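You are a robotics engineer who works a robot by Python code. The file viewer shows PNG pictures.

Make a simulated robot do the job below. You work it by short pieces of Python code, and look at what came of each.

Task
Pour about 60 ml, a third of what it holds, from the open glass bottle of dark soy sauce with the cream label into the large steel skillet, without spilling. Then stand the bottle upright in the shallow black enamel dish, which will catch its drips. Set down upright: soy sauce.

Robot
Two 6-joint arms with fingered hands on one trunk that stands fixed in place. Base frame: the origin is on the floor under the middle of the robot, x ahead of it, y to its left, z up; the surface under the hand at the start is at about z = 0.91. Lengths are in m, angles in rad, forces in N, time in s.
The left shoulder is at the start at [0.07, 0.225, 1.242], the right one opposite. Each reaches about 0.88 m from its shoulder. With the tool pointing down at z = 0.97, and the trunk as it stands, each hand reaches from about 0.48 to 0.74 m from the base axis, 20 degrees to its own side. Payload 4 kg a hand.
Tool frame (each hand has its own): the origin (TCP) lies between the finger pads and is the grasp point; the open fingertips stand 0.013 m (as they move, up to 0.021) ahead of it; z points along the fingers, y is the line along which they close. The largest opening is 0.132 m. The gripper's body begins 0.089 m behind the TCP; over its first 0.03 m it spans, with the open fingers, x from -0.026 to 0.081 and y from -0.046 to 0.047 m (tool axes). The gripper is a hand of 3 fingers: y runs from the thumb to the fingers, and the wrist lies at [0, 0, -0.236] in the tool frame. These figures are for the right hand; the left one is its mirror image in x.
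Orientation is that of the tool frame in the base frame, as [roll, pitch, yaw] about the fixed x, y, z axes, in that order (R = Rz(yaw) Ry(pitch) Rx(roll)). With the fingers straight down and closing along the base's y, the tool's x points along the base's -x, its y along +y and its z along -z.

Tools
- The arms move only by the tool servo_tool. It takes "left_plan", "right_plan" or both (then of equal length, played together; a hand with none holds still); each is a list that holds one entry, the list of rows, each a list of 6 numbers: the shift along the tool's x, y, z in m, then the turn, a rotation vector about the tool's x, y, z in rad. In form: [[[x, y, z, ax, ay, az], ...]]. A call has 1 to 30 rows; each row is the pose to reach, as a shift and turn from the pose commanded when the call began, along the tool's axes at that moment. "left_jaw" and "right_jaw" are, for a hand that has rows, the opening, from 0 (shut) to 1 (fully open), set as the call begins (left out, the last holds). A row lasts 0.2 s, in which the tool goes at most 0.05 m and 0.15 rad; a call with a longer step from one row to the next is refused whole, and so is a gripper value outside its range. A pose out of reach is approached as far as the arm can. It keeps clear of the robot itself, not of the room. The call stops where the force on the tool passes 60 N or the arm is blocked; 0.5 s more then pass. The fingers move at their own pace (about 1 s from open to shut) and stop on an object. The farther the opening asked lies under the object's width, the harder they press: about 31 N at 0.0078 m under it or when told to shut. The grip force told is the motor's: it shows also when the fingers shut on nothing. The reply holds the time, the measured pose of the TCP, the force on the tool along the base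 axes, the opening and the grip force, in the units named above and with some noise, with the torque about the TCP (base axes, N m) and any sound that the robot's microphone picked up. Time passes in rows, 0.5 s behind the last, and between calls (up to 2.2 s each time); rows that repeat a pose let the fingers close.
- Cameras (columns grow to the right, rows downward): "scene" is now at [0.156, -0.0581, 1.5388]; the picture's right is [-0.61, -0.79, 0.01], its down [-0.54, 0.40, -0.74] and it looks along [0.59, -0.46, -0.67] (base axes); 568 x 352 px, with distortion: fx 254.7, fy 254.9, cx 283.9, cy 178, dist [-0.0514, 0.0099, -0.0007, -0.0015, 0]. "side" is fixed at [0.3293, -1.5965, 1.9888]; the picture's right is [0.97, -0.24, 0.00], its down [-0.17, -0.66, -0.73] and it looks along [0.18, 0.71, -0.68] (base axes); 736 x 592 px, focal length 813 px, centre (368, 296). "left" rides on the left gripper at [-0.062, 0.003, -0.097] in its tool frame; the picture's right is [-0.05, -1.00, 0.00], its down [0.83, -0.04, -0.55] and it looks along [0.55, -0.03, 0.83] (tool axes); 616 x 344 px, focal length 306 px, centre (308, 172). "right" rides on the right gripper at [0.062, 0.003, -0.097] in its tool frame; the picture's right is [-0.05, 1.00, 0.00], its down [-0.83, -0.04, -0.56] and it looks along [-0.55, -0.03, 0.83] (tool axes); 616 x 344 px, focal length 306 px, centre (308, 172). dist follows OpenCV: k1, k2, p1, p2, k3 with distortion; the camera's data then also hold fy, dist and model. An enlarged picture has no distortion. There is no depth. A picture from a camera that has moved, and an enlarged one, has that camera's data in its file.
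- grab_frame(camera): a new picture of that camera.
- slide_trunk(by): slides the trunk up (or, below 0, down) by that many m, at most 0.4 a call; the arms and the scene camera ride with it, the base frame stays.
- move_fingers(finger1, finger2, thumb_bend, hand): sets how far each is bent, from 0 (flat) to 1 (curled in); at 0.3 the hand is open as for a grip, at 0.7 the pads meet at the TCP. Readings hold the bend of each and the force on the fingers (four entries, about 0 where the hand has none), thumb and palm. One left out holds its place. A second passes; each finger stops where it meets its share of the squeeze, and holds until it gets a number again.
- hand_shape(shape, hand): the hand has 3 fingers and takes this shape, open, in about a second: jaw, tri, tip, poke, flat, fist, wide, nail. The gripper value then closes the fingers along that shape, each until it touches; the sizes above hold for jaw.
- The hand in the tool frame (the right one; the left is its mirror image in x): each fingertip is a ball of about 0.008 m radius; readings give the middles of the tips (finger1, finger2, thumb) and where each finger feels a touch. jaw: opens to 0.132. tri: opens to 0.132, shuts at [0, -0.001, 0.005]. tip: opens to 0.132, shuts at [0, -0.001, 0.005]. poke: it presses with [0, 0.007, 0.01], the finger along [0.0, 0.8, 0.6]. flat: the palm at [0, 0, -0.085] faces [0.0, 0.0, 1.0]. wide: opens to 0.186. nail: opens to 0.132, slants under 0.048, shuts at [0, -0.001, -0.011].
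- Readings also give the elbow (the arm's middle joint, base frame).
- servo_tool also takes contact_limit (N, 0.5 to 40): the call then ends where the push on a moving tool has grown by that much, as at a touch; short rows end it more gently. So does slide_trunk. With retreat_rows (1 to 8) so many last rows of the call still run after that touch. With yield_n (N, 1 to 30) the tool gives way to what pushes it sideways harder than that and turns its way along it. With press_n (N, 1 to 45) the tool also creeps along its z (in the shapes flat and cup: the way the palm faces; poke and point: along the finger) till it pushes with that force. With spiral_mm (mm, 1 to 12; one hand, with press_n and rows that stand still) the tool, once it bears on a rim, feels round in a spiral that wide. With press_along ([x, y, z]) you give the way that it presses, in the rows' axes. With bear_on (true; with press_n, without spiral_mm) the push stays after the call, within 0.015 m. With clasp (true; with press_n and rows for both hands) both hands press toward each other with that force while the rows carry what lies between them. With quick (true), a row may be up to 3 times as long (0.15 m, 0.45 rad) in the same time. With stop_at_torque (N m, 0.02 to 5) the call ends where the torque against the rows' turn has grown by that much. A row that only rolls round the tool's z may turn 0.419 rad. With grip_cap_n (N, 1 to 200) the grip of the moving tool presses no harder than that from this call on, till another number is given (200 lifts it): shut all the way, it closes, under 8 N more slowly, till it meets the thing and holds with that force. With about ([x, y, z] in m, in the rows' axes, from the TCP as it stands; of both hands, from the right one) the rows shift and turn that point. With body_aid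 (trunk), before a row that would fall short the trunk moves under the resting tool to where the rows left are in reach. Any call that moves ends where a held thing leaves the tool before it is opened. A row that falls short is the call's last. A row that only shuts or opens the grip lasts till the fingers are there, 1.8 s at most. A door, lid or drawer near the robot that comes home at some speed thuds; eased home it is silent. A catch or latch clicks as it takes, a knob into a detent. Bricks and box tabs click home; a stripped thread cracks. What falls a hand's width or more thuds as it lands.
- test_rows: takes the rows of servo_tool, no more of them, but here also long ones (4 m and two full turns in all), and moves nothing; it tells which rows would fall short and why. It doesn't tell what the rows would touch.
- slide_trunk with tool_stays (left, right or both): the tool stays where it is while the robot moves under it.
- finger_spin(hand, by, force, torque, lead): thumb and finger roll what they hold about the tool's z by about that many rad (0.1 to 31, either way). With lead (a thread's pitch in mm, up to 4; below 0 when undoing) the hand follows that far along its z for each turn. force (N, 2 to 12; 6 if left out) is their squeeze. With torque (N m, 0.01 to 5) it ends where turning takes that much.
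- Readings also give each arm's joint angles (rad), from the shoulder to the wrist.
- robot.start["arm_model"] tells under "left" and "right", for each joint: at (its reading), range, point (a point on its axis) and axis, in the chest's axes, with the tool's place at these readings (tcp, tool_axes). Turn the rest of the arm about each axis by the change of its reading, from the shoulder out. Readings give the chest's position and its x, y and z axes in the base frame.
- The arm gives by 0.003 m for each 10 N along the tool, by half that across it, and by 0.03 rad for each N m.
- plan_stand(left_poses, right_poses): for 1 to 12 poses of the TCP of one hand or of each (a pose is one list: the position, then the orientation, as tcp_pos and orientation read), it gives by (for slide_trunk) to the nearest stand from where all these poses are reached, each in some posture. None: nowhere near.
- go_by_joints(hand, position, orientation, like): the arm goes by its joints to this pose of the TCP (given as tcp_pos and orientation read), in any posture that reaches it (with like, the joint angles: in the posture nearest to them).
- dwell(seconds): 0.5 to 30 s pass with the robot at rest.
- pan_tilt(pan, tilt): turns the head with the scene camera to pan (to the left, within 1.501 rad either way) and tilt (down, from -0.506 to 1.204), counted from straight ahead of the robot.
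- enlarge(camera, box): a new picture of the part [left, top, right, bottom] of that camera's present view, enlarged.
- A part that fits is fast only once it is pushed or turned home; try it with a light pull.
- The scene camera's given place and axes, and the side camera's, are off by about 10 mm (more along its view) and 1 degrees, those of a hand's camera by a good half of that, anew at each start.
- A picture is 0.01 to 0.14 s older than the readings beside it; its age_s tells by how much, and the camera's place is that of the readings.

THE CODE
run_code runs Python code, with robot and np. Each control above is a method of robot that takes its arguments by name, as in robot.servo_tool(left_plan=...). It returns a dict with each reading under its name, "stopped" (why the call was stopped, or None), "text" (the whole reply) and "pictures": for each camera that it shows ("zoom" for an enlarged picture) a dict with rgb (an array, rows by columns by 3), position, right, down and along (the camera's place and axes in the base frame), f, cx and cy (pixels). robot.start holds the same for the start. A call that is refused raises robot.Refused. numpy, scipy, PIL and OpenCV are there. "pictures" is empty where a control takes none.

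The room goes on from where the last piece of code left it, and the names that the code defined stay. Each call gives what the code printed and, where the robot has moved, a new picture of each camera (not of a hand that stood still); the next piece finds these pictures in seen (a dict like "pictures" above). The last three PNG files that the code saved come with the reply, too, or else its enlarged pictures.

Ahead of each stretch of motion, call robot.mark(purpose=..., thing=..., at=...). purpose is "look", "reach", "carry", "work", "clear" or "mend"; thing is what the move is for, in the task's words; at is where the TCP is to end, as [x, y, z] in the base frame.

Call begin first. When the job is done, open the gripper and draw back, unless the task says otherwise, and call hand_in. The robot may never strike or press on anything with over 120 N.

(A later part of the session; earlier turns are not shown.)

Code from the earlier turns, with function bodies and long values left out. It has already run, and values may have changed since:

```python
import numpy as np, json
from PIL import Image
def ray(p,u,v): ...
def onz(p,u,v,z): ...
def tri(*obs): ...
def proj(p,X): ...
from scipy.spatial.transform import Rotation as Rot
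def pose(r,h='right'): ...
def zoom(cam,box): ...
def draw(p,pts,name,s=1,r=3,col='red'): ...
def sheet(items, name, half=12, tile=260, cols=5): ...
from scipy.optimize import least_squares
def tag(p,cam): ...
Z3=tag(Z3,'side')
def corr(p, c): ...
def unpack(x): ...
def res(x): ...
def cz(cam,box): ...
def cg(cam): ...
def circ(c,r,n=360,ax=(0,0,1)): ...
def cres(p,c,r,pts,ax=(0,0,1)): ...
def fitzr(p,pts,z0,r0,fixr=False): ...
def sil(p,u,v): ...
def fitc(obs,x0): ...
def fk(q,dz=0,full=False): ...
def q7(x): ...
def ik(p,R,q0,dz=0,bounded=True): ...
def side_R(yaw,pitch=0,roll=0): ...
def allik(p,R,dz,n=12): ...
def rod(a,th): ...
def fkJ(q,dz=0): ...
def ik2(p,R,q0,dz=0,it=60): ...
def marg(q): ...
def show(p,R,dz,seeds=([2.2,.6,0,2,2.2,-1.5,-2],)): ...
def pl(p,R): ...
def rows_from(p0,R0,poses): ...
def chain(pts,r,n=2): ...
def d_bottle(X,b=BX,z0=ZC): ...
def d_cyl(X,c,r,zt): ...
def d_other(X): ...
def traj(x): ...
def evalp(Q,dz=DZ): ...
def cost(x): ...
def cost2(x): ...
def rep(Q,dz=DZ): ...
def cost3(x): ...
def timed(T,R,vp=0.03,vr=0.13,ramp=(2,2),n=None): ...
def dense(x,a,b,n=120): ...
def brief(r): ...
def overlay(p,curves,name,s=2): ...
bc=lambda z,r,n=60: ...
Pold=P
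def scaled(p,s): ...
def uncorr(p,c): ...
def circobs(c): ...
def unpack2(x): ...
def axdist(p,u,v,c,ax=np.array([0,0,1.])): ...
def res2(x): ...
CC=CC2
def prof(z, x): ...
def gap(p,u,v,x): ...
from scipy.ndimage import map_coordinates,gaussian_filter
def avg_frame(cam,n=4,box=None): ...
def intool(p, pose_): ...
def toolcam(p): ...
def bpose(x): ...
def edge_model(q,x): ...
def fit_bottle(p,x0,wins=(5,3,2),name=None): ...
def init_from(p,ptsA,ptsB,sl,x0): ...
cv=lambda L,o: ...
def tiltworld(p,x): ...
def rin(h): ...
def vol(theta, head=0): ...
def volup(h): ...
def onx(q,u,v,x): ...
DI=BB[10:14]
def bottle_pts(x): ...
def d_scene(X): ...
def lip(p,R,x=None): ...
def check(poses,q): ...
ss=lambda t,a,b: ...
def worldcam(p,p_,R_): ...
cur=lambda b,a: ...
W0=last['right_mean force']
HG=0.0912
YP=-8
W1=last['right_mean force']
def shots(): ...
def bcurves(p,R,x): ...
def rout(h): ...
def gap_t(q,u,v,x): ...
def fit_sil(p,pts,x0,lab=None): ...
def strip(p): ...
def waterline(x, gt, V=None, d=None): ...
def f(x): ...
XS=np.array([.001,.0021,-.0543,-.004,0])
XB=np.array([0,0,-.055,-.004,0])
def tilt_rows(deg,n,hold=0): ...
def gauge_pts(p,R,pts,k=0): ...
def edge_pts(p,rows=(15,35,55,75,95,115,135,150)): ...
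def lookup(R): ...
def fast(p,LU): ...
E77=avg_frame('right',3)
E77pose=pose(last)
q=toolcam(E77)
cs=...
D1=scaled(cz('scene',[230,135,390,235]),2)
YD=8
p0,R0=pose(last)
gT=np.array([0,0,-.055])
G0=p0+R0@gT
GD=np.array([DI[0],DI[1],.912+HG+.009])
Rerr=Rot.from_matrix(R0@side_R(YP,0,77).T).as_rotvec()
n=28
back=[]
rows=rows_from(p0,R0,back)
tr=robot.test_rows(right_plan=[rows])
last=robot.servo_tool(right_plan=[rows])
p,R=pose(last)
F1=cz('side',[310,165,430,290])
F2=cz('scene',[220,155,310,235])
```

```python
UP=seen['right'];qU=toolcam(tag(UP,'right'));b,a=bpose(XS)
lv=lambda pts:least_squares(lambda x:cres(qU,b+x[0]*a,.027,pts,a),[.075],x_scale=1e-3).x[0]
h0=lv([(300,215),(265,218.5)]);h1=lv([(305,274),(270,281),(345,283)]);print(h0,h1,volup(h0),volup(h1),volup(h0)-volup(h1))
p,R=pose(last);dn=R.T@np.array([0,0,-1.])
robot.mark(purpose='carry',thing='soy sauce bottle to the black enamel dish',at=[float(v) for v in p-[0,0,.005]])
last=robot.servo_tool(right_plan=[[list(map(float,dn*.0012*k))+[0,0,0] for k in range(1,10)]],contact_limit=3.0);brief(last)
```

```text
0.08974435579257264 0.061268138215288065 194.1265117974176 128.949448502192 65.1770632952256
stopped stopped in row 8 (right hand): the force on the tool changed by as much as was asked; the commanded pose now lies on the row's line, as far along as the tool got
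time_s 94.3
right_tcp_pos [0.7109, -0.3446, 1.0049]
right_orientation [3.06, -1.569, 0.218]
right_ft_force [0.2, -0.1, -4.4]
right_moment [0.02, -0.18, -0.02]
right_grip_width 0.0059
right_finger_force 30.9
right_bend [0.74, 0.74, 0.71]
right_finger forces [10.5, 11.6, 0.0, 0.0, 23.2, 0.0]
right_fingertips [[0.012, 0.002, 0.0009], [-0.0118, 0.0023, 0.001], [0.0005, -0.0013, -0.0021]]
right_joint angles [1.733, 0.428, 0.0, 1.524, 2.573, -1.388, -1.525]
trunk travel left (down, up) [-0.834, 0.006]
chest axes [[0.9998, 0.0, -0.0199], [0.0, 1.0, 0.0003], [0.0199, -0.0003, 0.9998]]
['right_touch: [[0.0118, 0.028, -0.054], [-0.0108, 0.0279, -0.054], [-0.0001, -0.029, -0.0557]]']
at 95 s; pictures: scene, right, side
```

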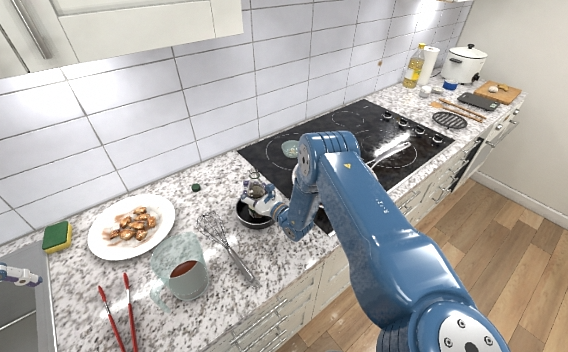

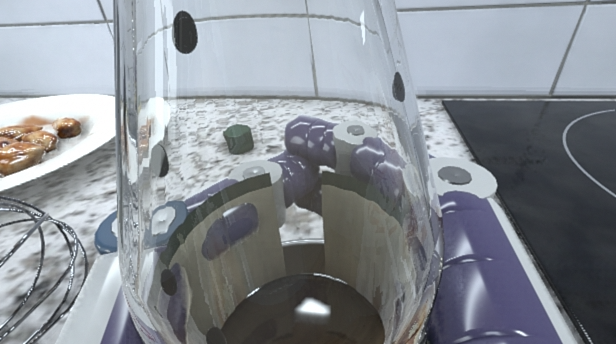

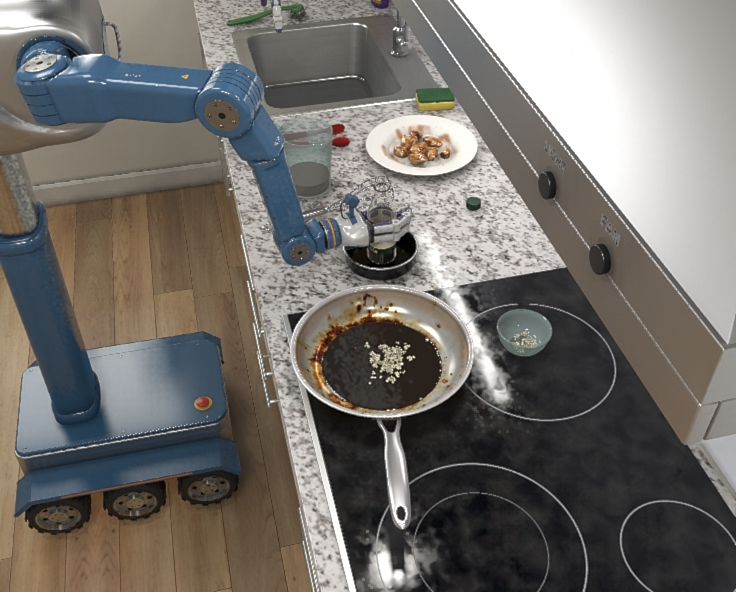

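```python
p,R=pose(last);dn=R.T@np.array([0,0,-1.])
last=robot.servo_tool(right_plan=[[list(map(float,dn*d))+[0,0,0] for d in(.0007,.0013,.0013,.0013)]]);brief(last);print(last.get('right_mean force'))
```

```text
stopped None
time_s 98.5
right_tcp_pos [0.7107, -0.3447, 1.0045]
right_orientation [2.77, -1.57, 0.504]
right_ft_force [0.2, 0.1, -3.1]
right_moment [0.05, -0.14, 0.01]
right_grip_width 0.0059
right_finger_force 31.1
right_bend [0.74, 0.74, 0.71]
right_finger forces [10.6, 11.6, 0.1, 0.1, 23.2, 0.0]
right_fingertips [[0.012, 0.002, 0.0009], [-0.0118, 0.0023, 0.001], [0.0005, -0.0013, -0.0021]]
right_joint angles [1.731, 0.428, 0.0, 1.52, 2.573, -1.388, -1.525]
trunk travel left (down, up) [-0.834, 0.006]
chest axes [[0.9998, 0.0, -0.0196], [0.0, 1.0, 0.0002], [0.0196, -0.0002, 0.9998]]
['right_touch: [[0.0114, 0.0277, -0.0545], [-0.0125, 0.0278, -0.0539], [0.0004, -0.0289, -0.0561]]']
[0.08, 0.05, -2.91]
at 99 s; pictures: scene, right, side
```

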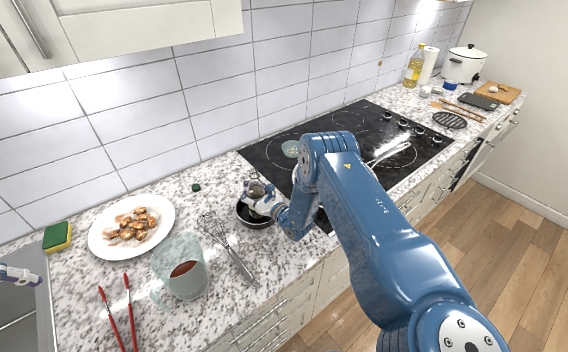

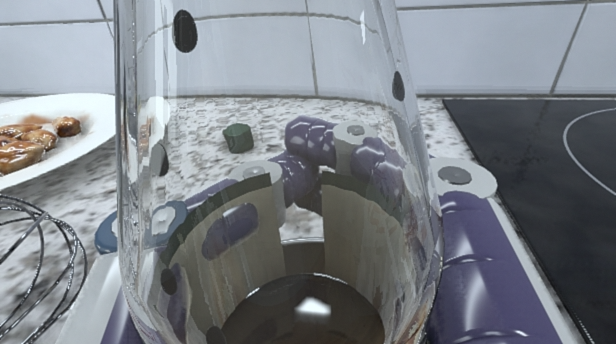

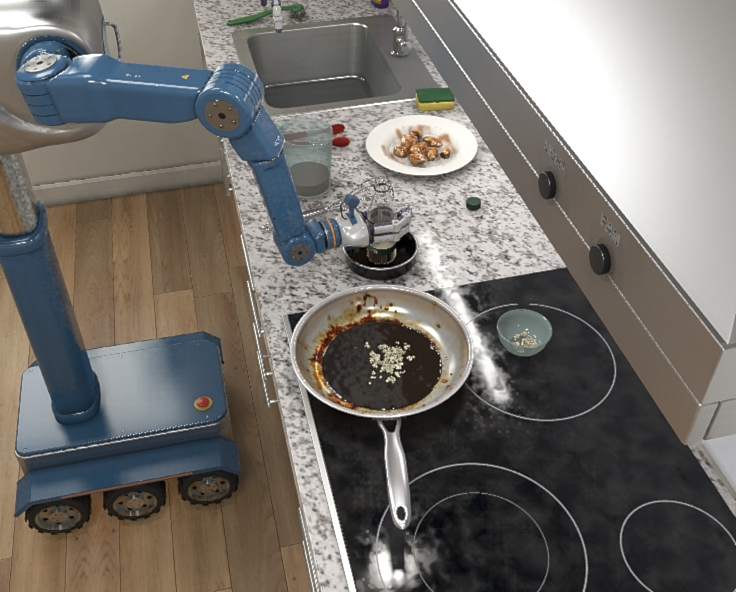

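```python
p,R=pose(last);pEnd=p-0.14*R[:,2]+[0,0,.045]
robot.mark(purpose='clear',thing='soy sauce bottle',at=[float(v) for v in pEnd])
last=robot.servo_tool(right_plan=[[[0,0,0,0,0,0]]],right_jaw=1.0);brief(last)
n=10;out=[[float(.045*ss(t,.1,1)),0,float(-.14*ss(t,0,1)),0,0,0] for t in np.arange(1,n+1)/n]
tr=robot.test_rows(right_plan=[out]);print(tr['text'])
if last['right_grip_width']>.11 and max(last['right_finger forces'])<.5 and 'every row is in reach' in tr['text']:
    last=robot.servo_tool(right_plan=[out]);brief(last)
```

```text
stopped None
time_s 102.1
right_tcp_pos [0.7097, -0.3449, 1.0031]
right_orientation [3.009, -1.566, 0.267]
right_ft_force [-0.2, -0.9, -0.3]
right_moment [0.0, 0.0, 0.0]
right_grip_width 0.1313
right_finger_force 0.0
right_bend [0.3, 0.3, 0.3]
right_finger forces [0.0, 0.0, 0.0, 0.0, 0.0, 0.1]
right_fingertips [[0.0108, 0.0741, 0.0051], [-0.0116, 0.0742, 0.0049], [-0.0002, -0.0752, 0.0037]]
right_joint angles [1.731, 0.426, 0.0, 1.52, 2.573, -1.384, -1.525]
trunk travel left (down, up) [-0.834, 0.006]
chest axes [[0.9998, 0.0, -0.0192], [0.0, 1.0, 0.0], [0.0192, 0.0, 0.9998]]
[]
every row is in reach
right fingertips at the last pose, as now bent (base frame): [[0.587, -0.438, 1.061], [0.587, -0.438, 1.037], [0.565, -0.291, 1.048]]
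stopped None
time_s 105.0
right_tcp_pos [0.5705, -0.3657, 1.0489]
right_orientation [2.737, -1.568, 0.538]
right_ft_force [-0.5, 0.3, -0.7]
right_moment [0.02, -0.02, -0.04]
right_grip_width 0.1313
right_finger_force 0.1
right_bend [0.3, 0.3, 0.3]
right_finger forces [0.1, 0.0, 0.0, 0.0, 0.0, 0.0]
right_fingertips [[0.0108, 0.0741, 0.0051], [-0.0116, 0.0742, 0.0049], [-0.0002, -0.0752, 0.0037]]
right_joint angles [2.019, 0.976, 0.0, 2.03, 2.15, -1.372, -1.93]
trunk travel left (down, up) [-0.834, 0.006]
chest axes [[0.9998, 0.0, -0.019], [0.0, 1.0, 0.0001], [0.019, -0.0001, 0.9998]]
[]
at 105 s; pictures: scene, right, side
```

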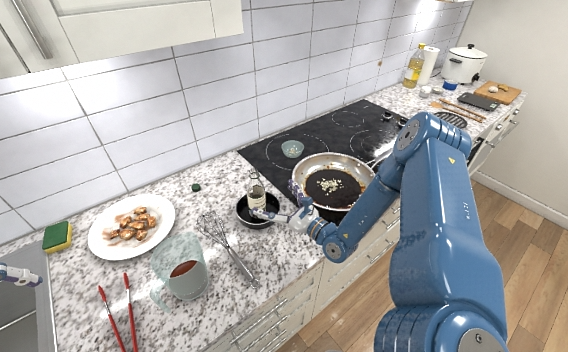

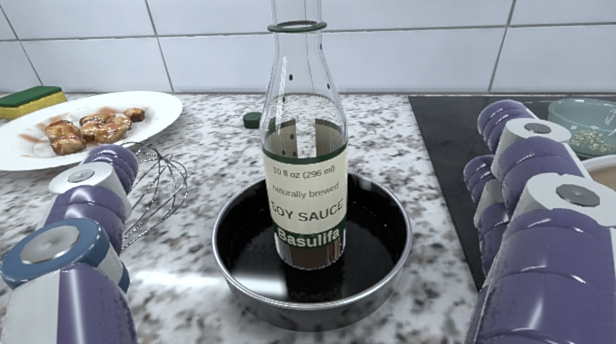

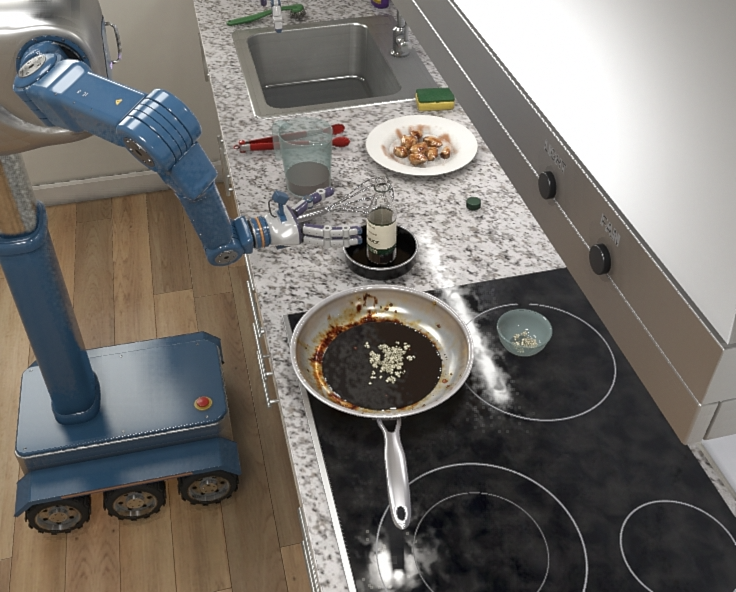

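```python
now=robot.grab_frame(camera='side')['pictures']['side']['rgb'];st=Pold['side']['rgb']
d=np.abs(gaussian_filter(now.astype(float),(1,1,0))-gaussian_filter(st.astype(float),(1,1,0))).max(2)
Image.fromarray(np.clip(d*4,0,255).astype(np.uint8)[80:560,200:620]).resize((840,960)).save('a.png')
FZ=cz('side',[240,160,500,430]);Image.fromarray(FZ['rgb']).resize((1472,1184),Image.LANCZOS).save('b.png')
FB=cz('side',[325,170,435,290]);overlay(FB,cur(np.array([.6553,-.3525,.9135]),np.array([0,0,1.])),'c.png',1.5)
```

```text
at 111 s; pictures: a.png, b.png, c.png
```

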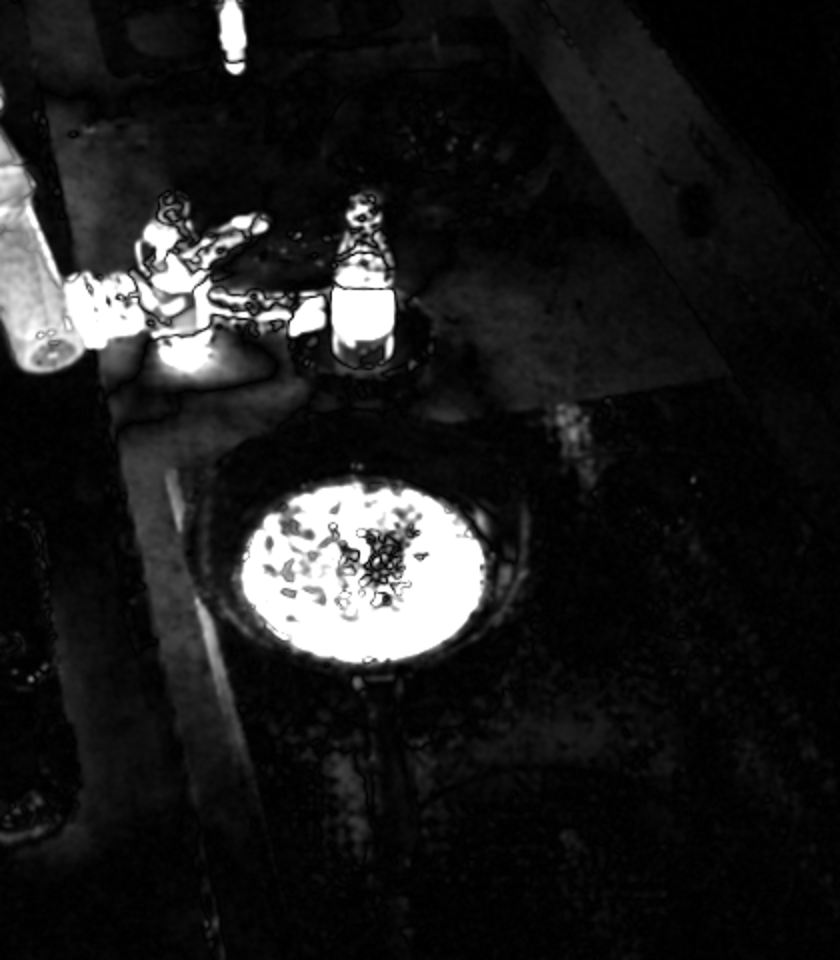

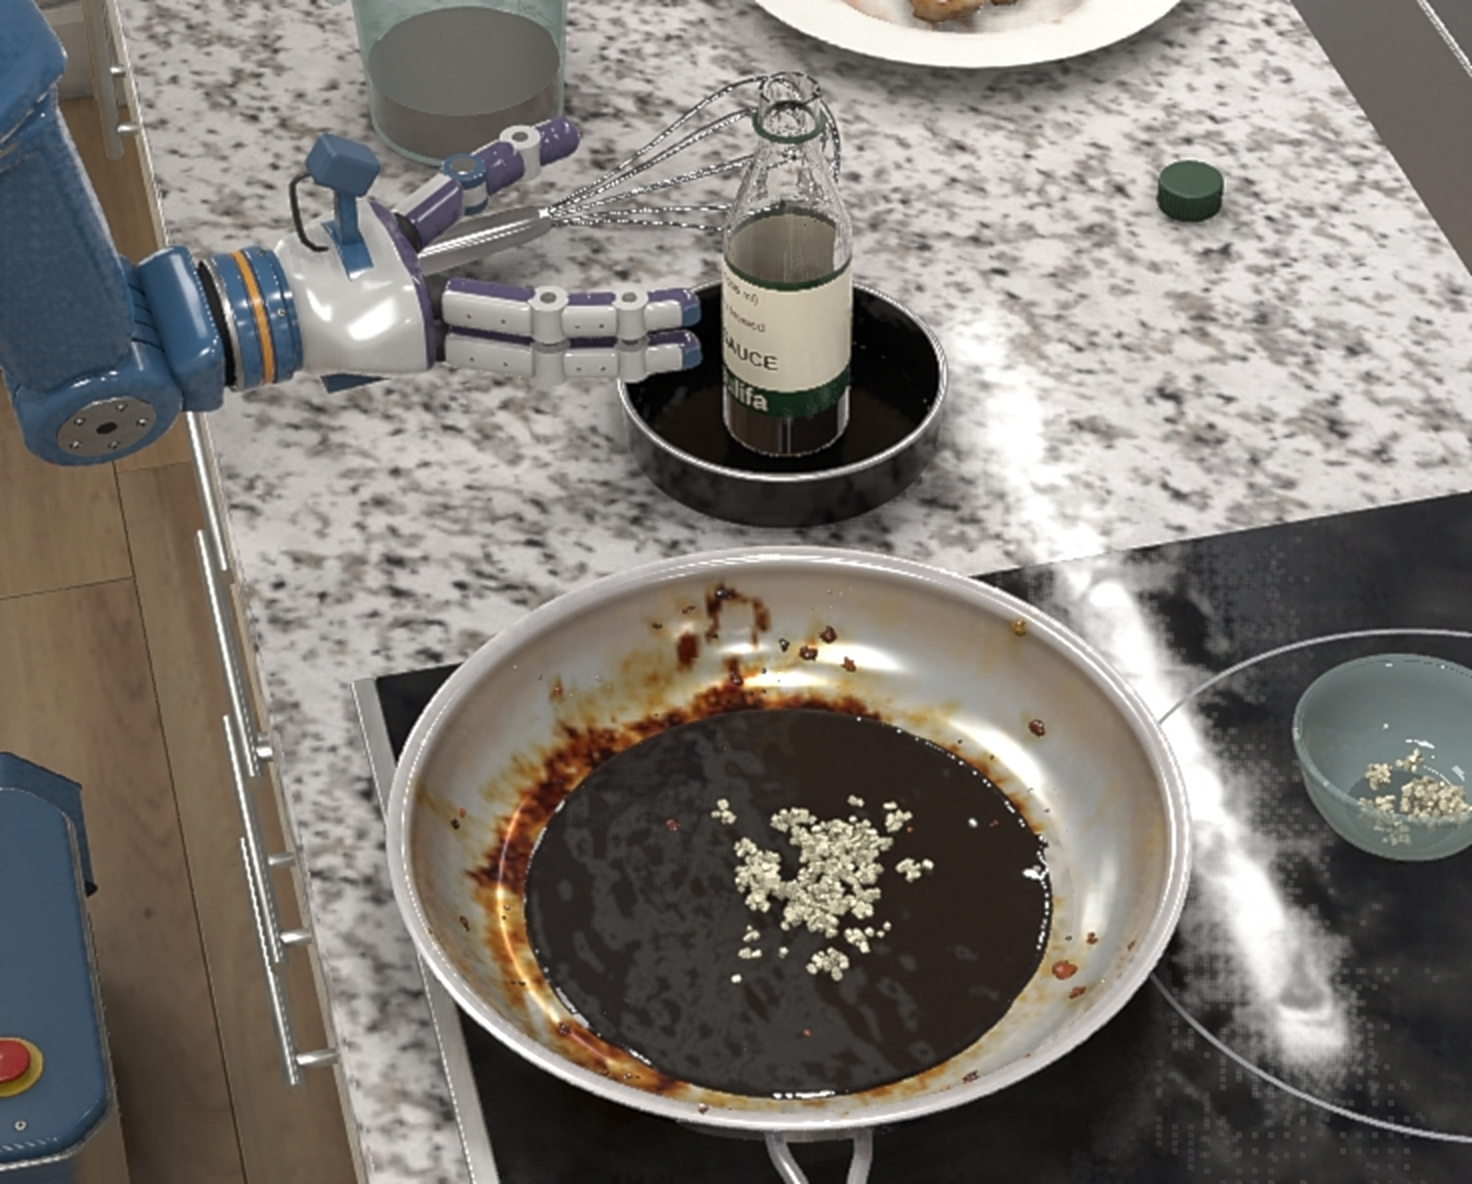

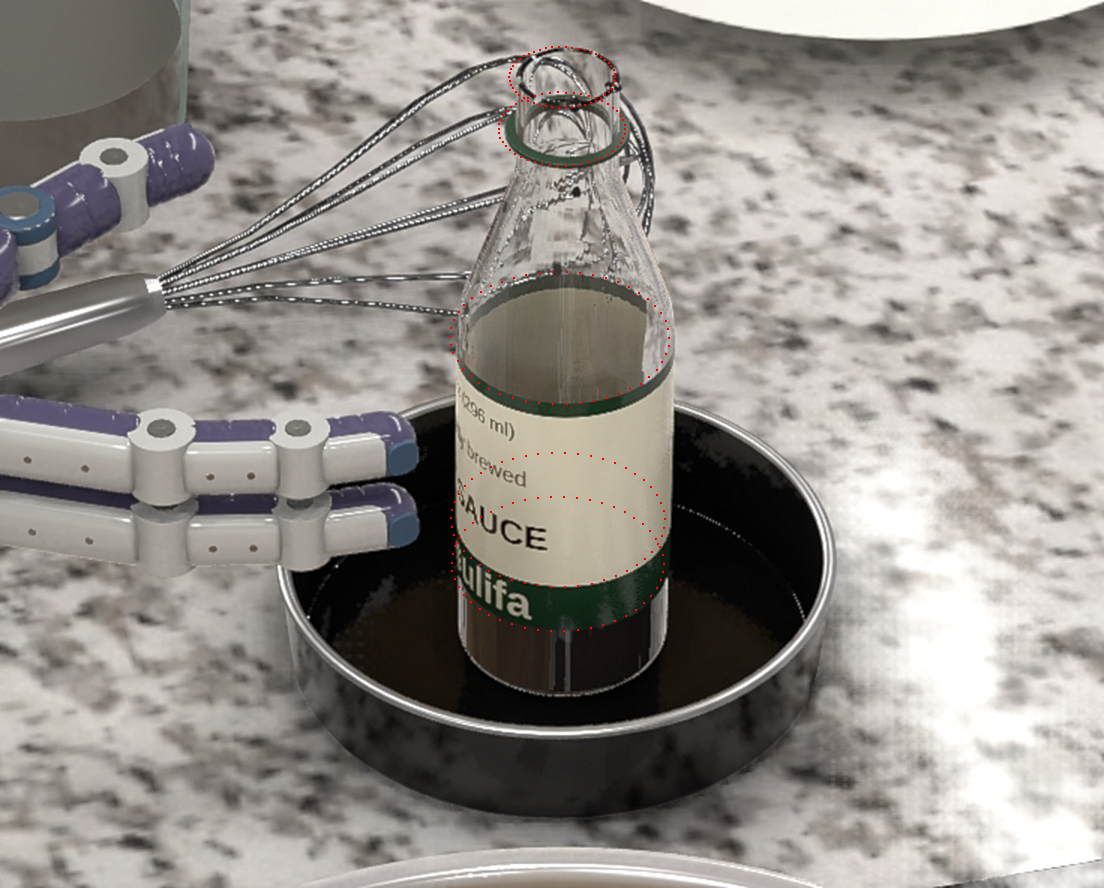

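Request:
hand_in()

```text
Handed in.
```

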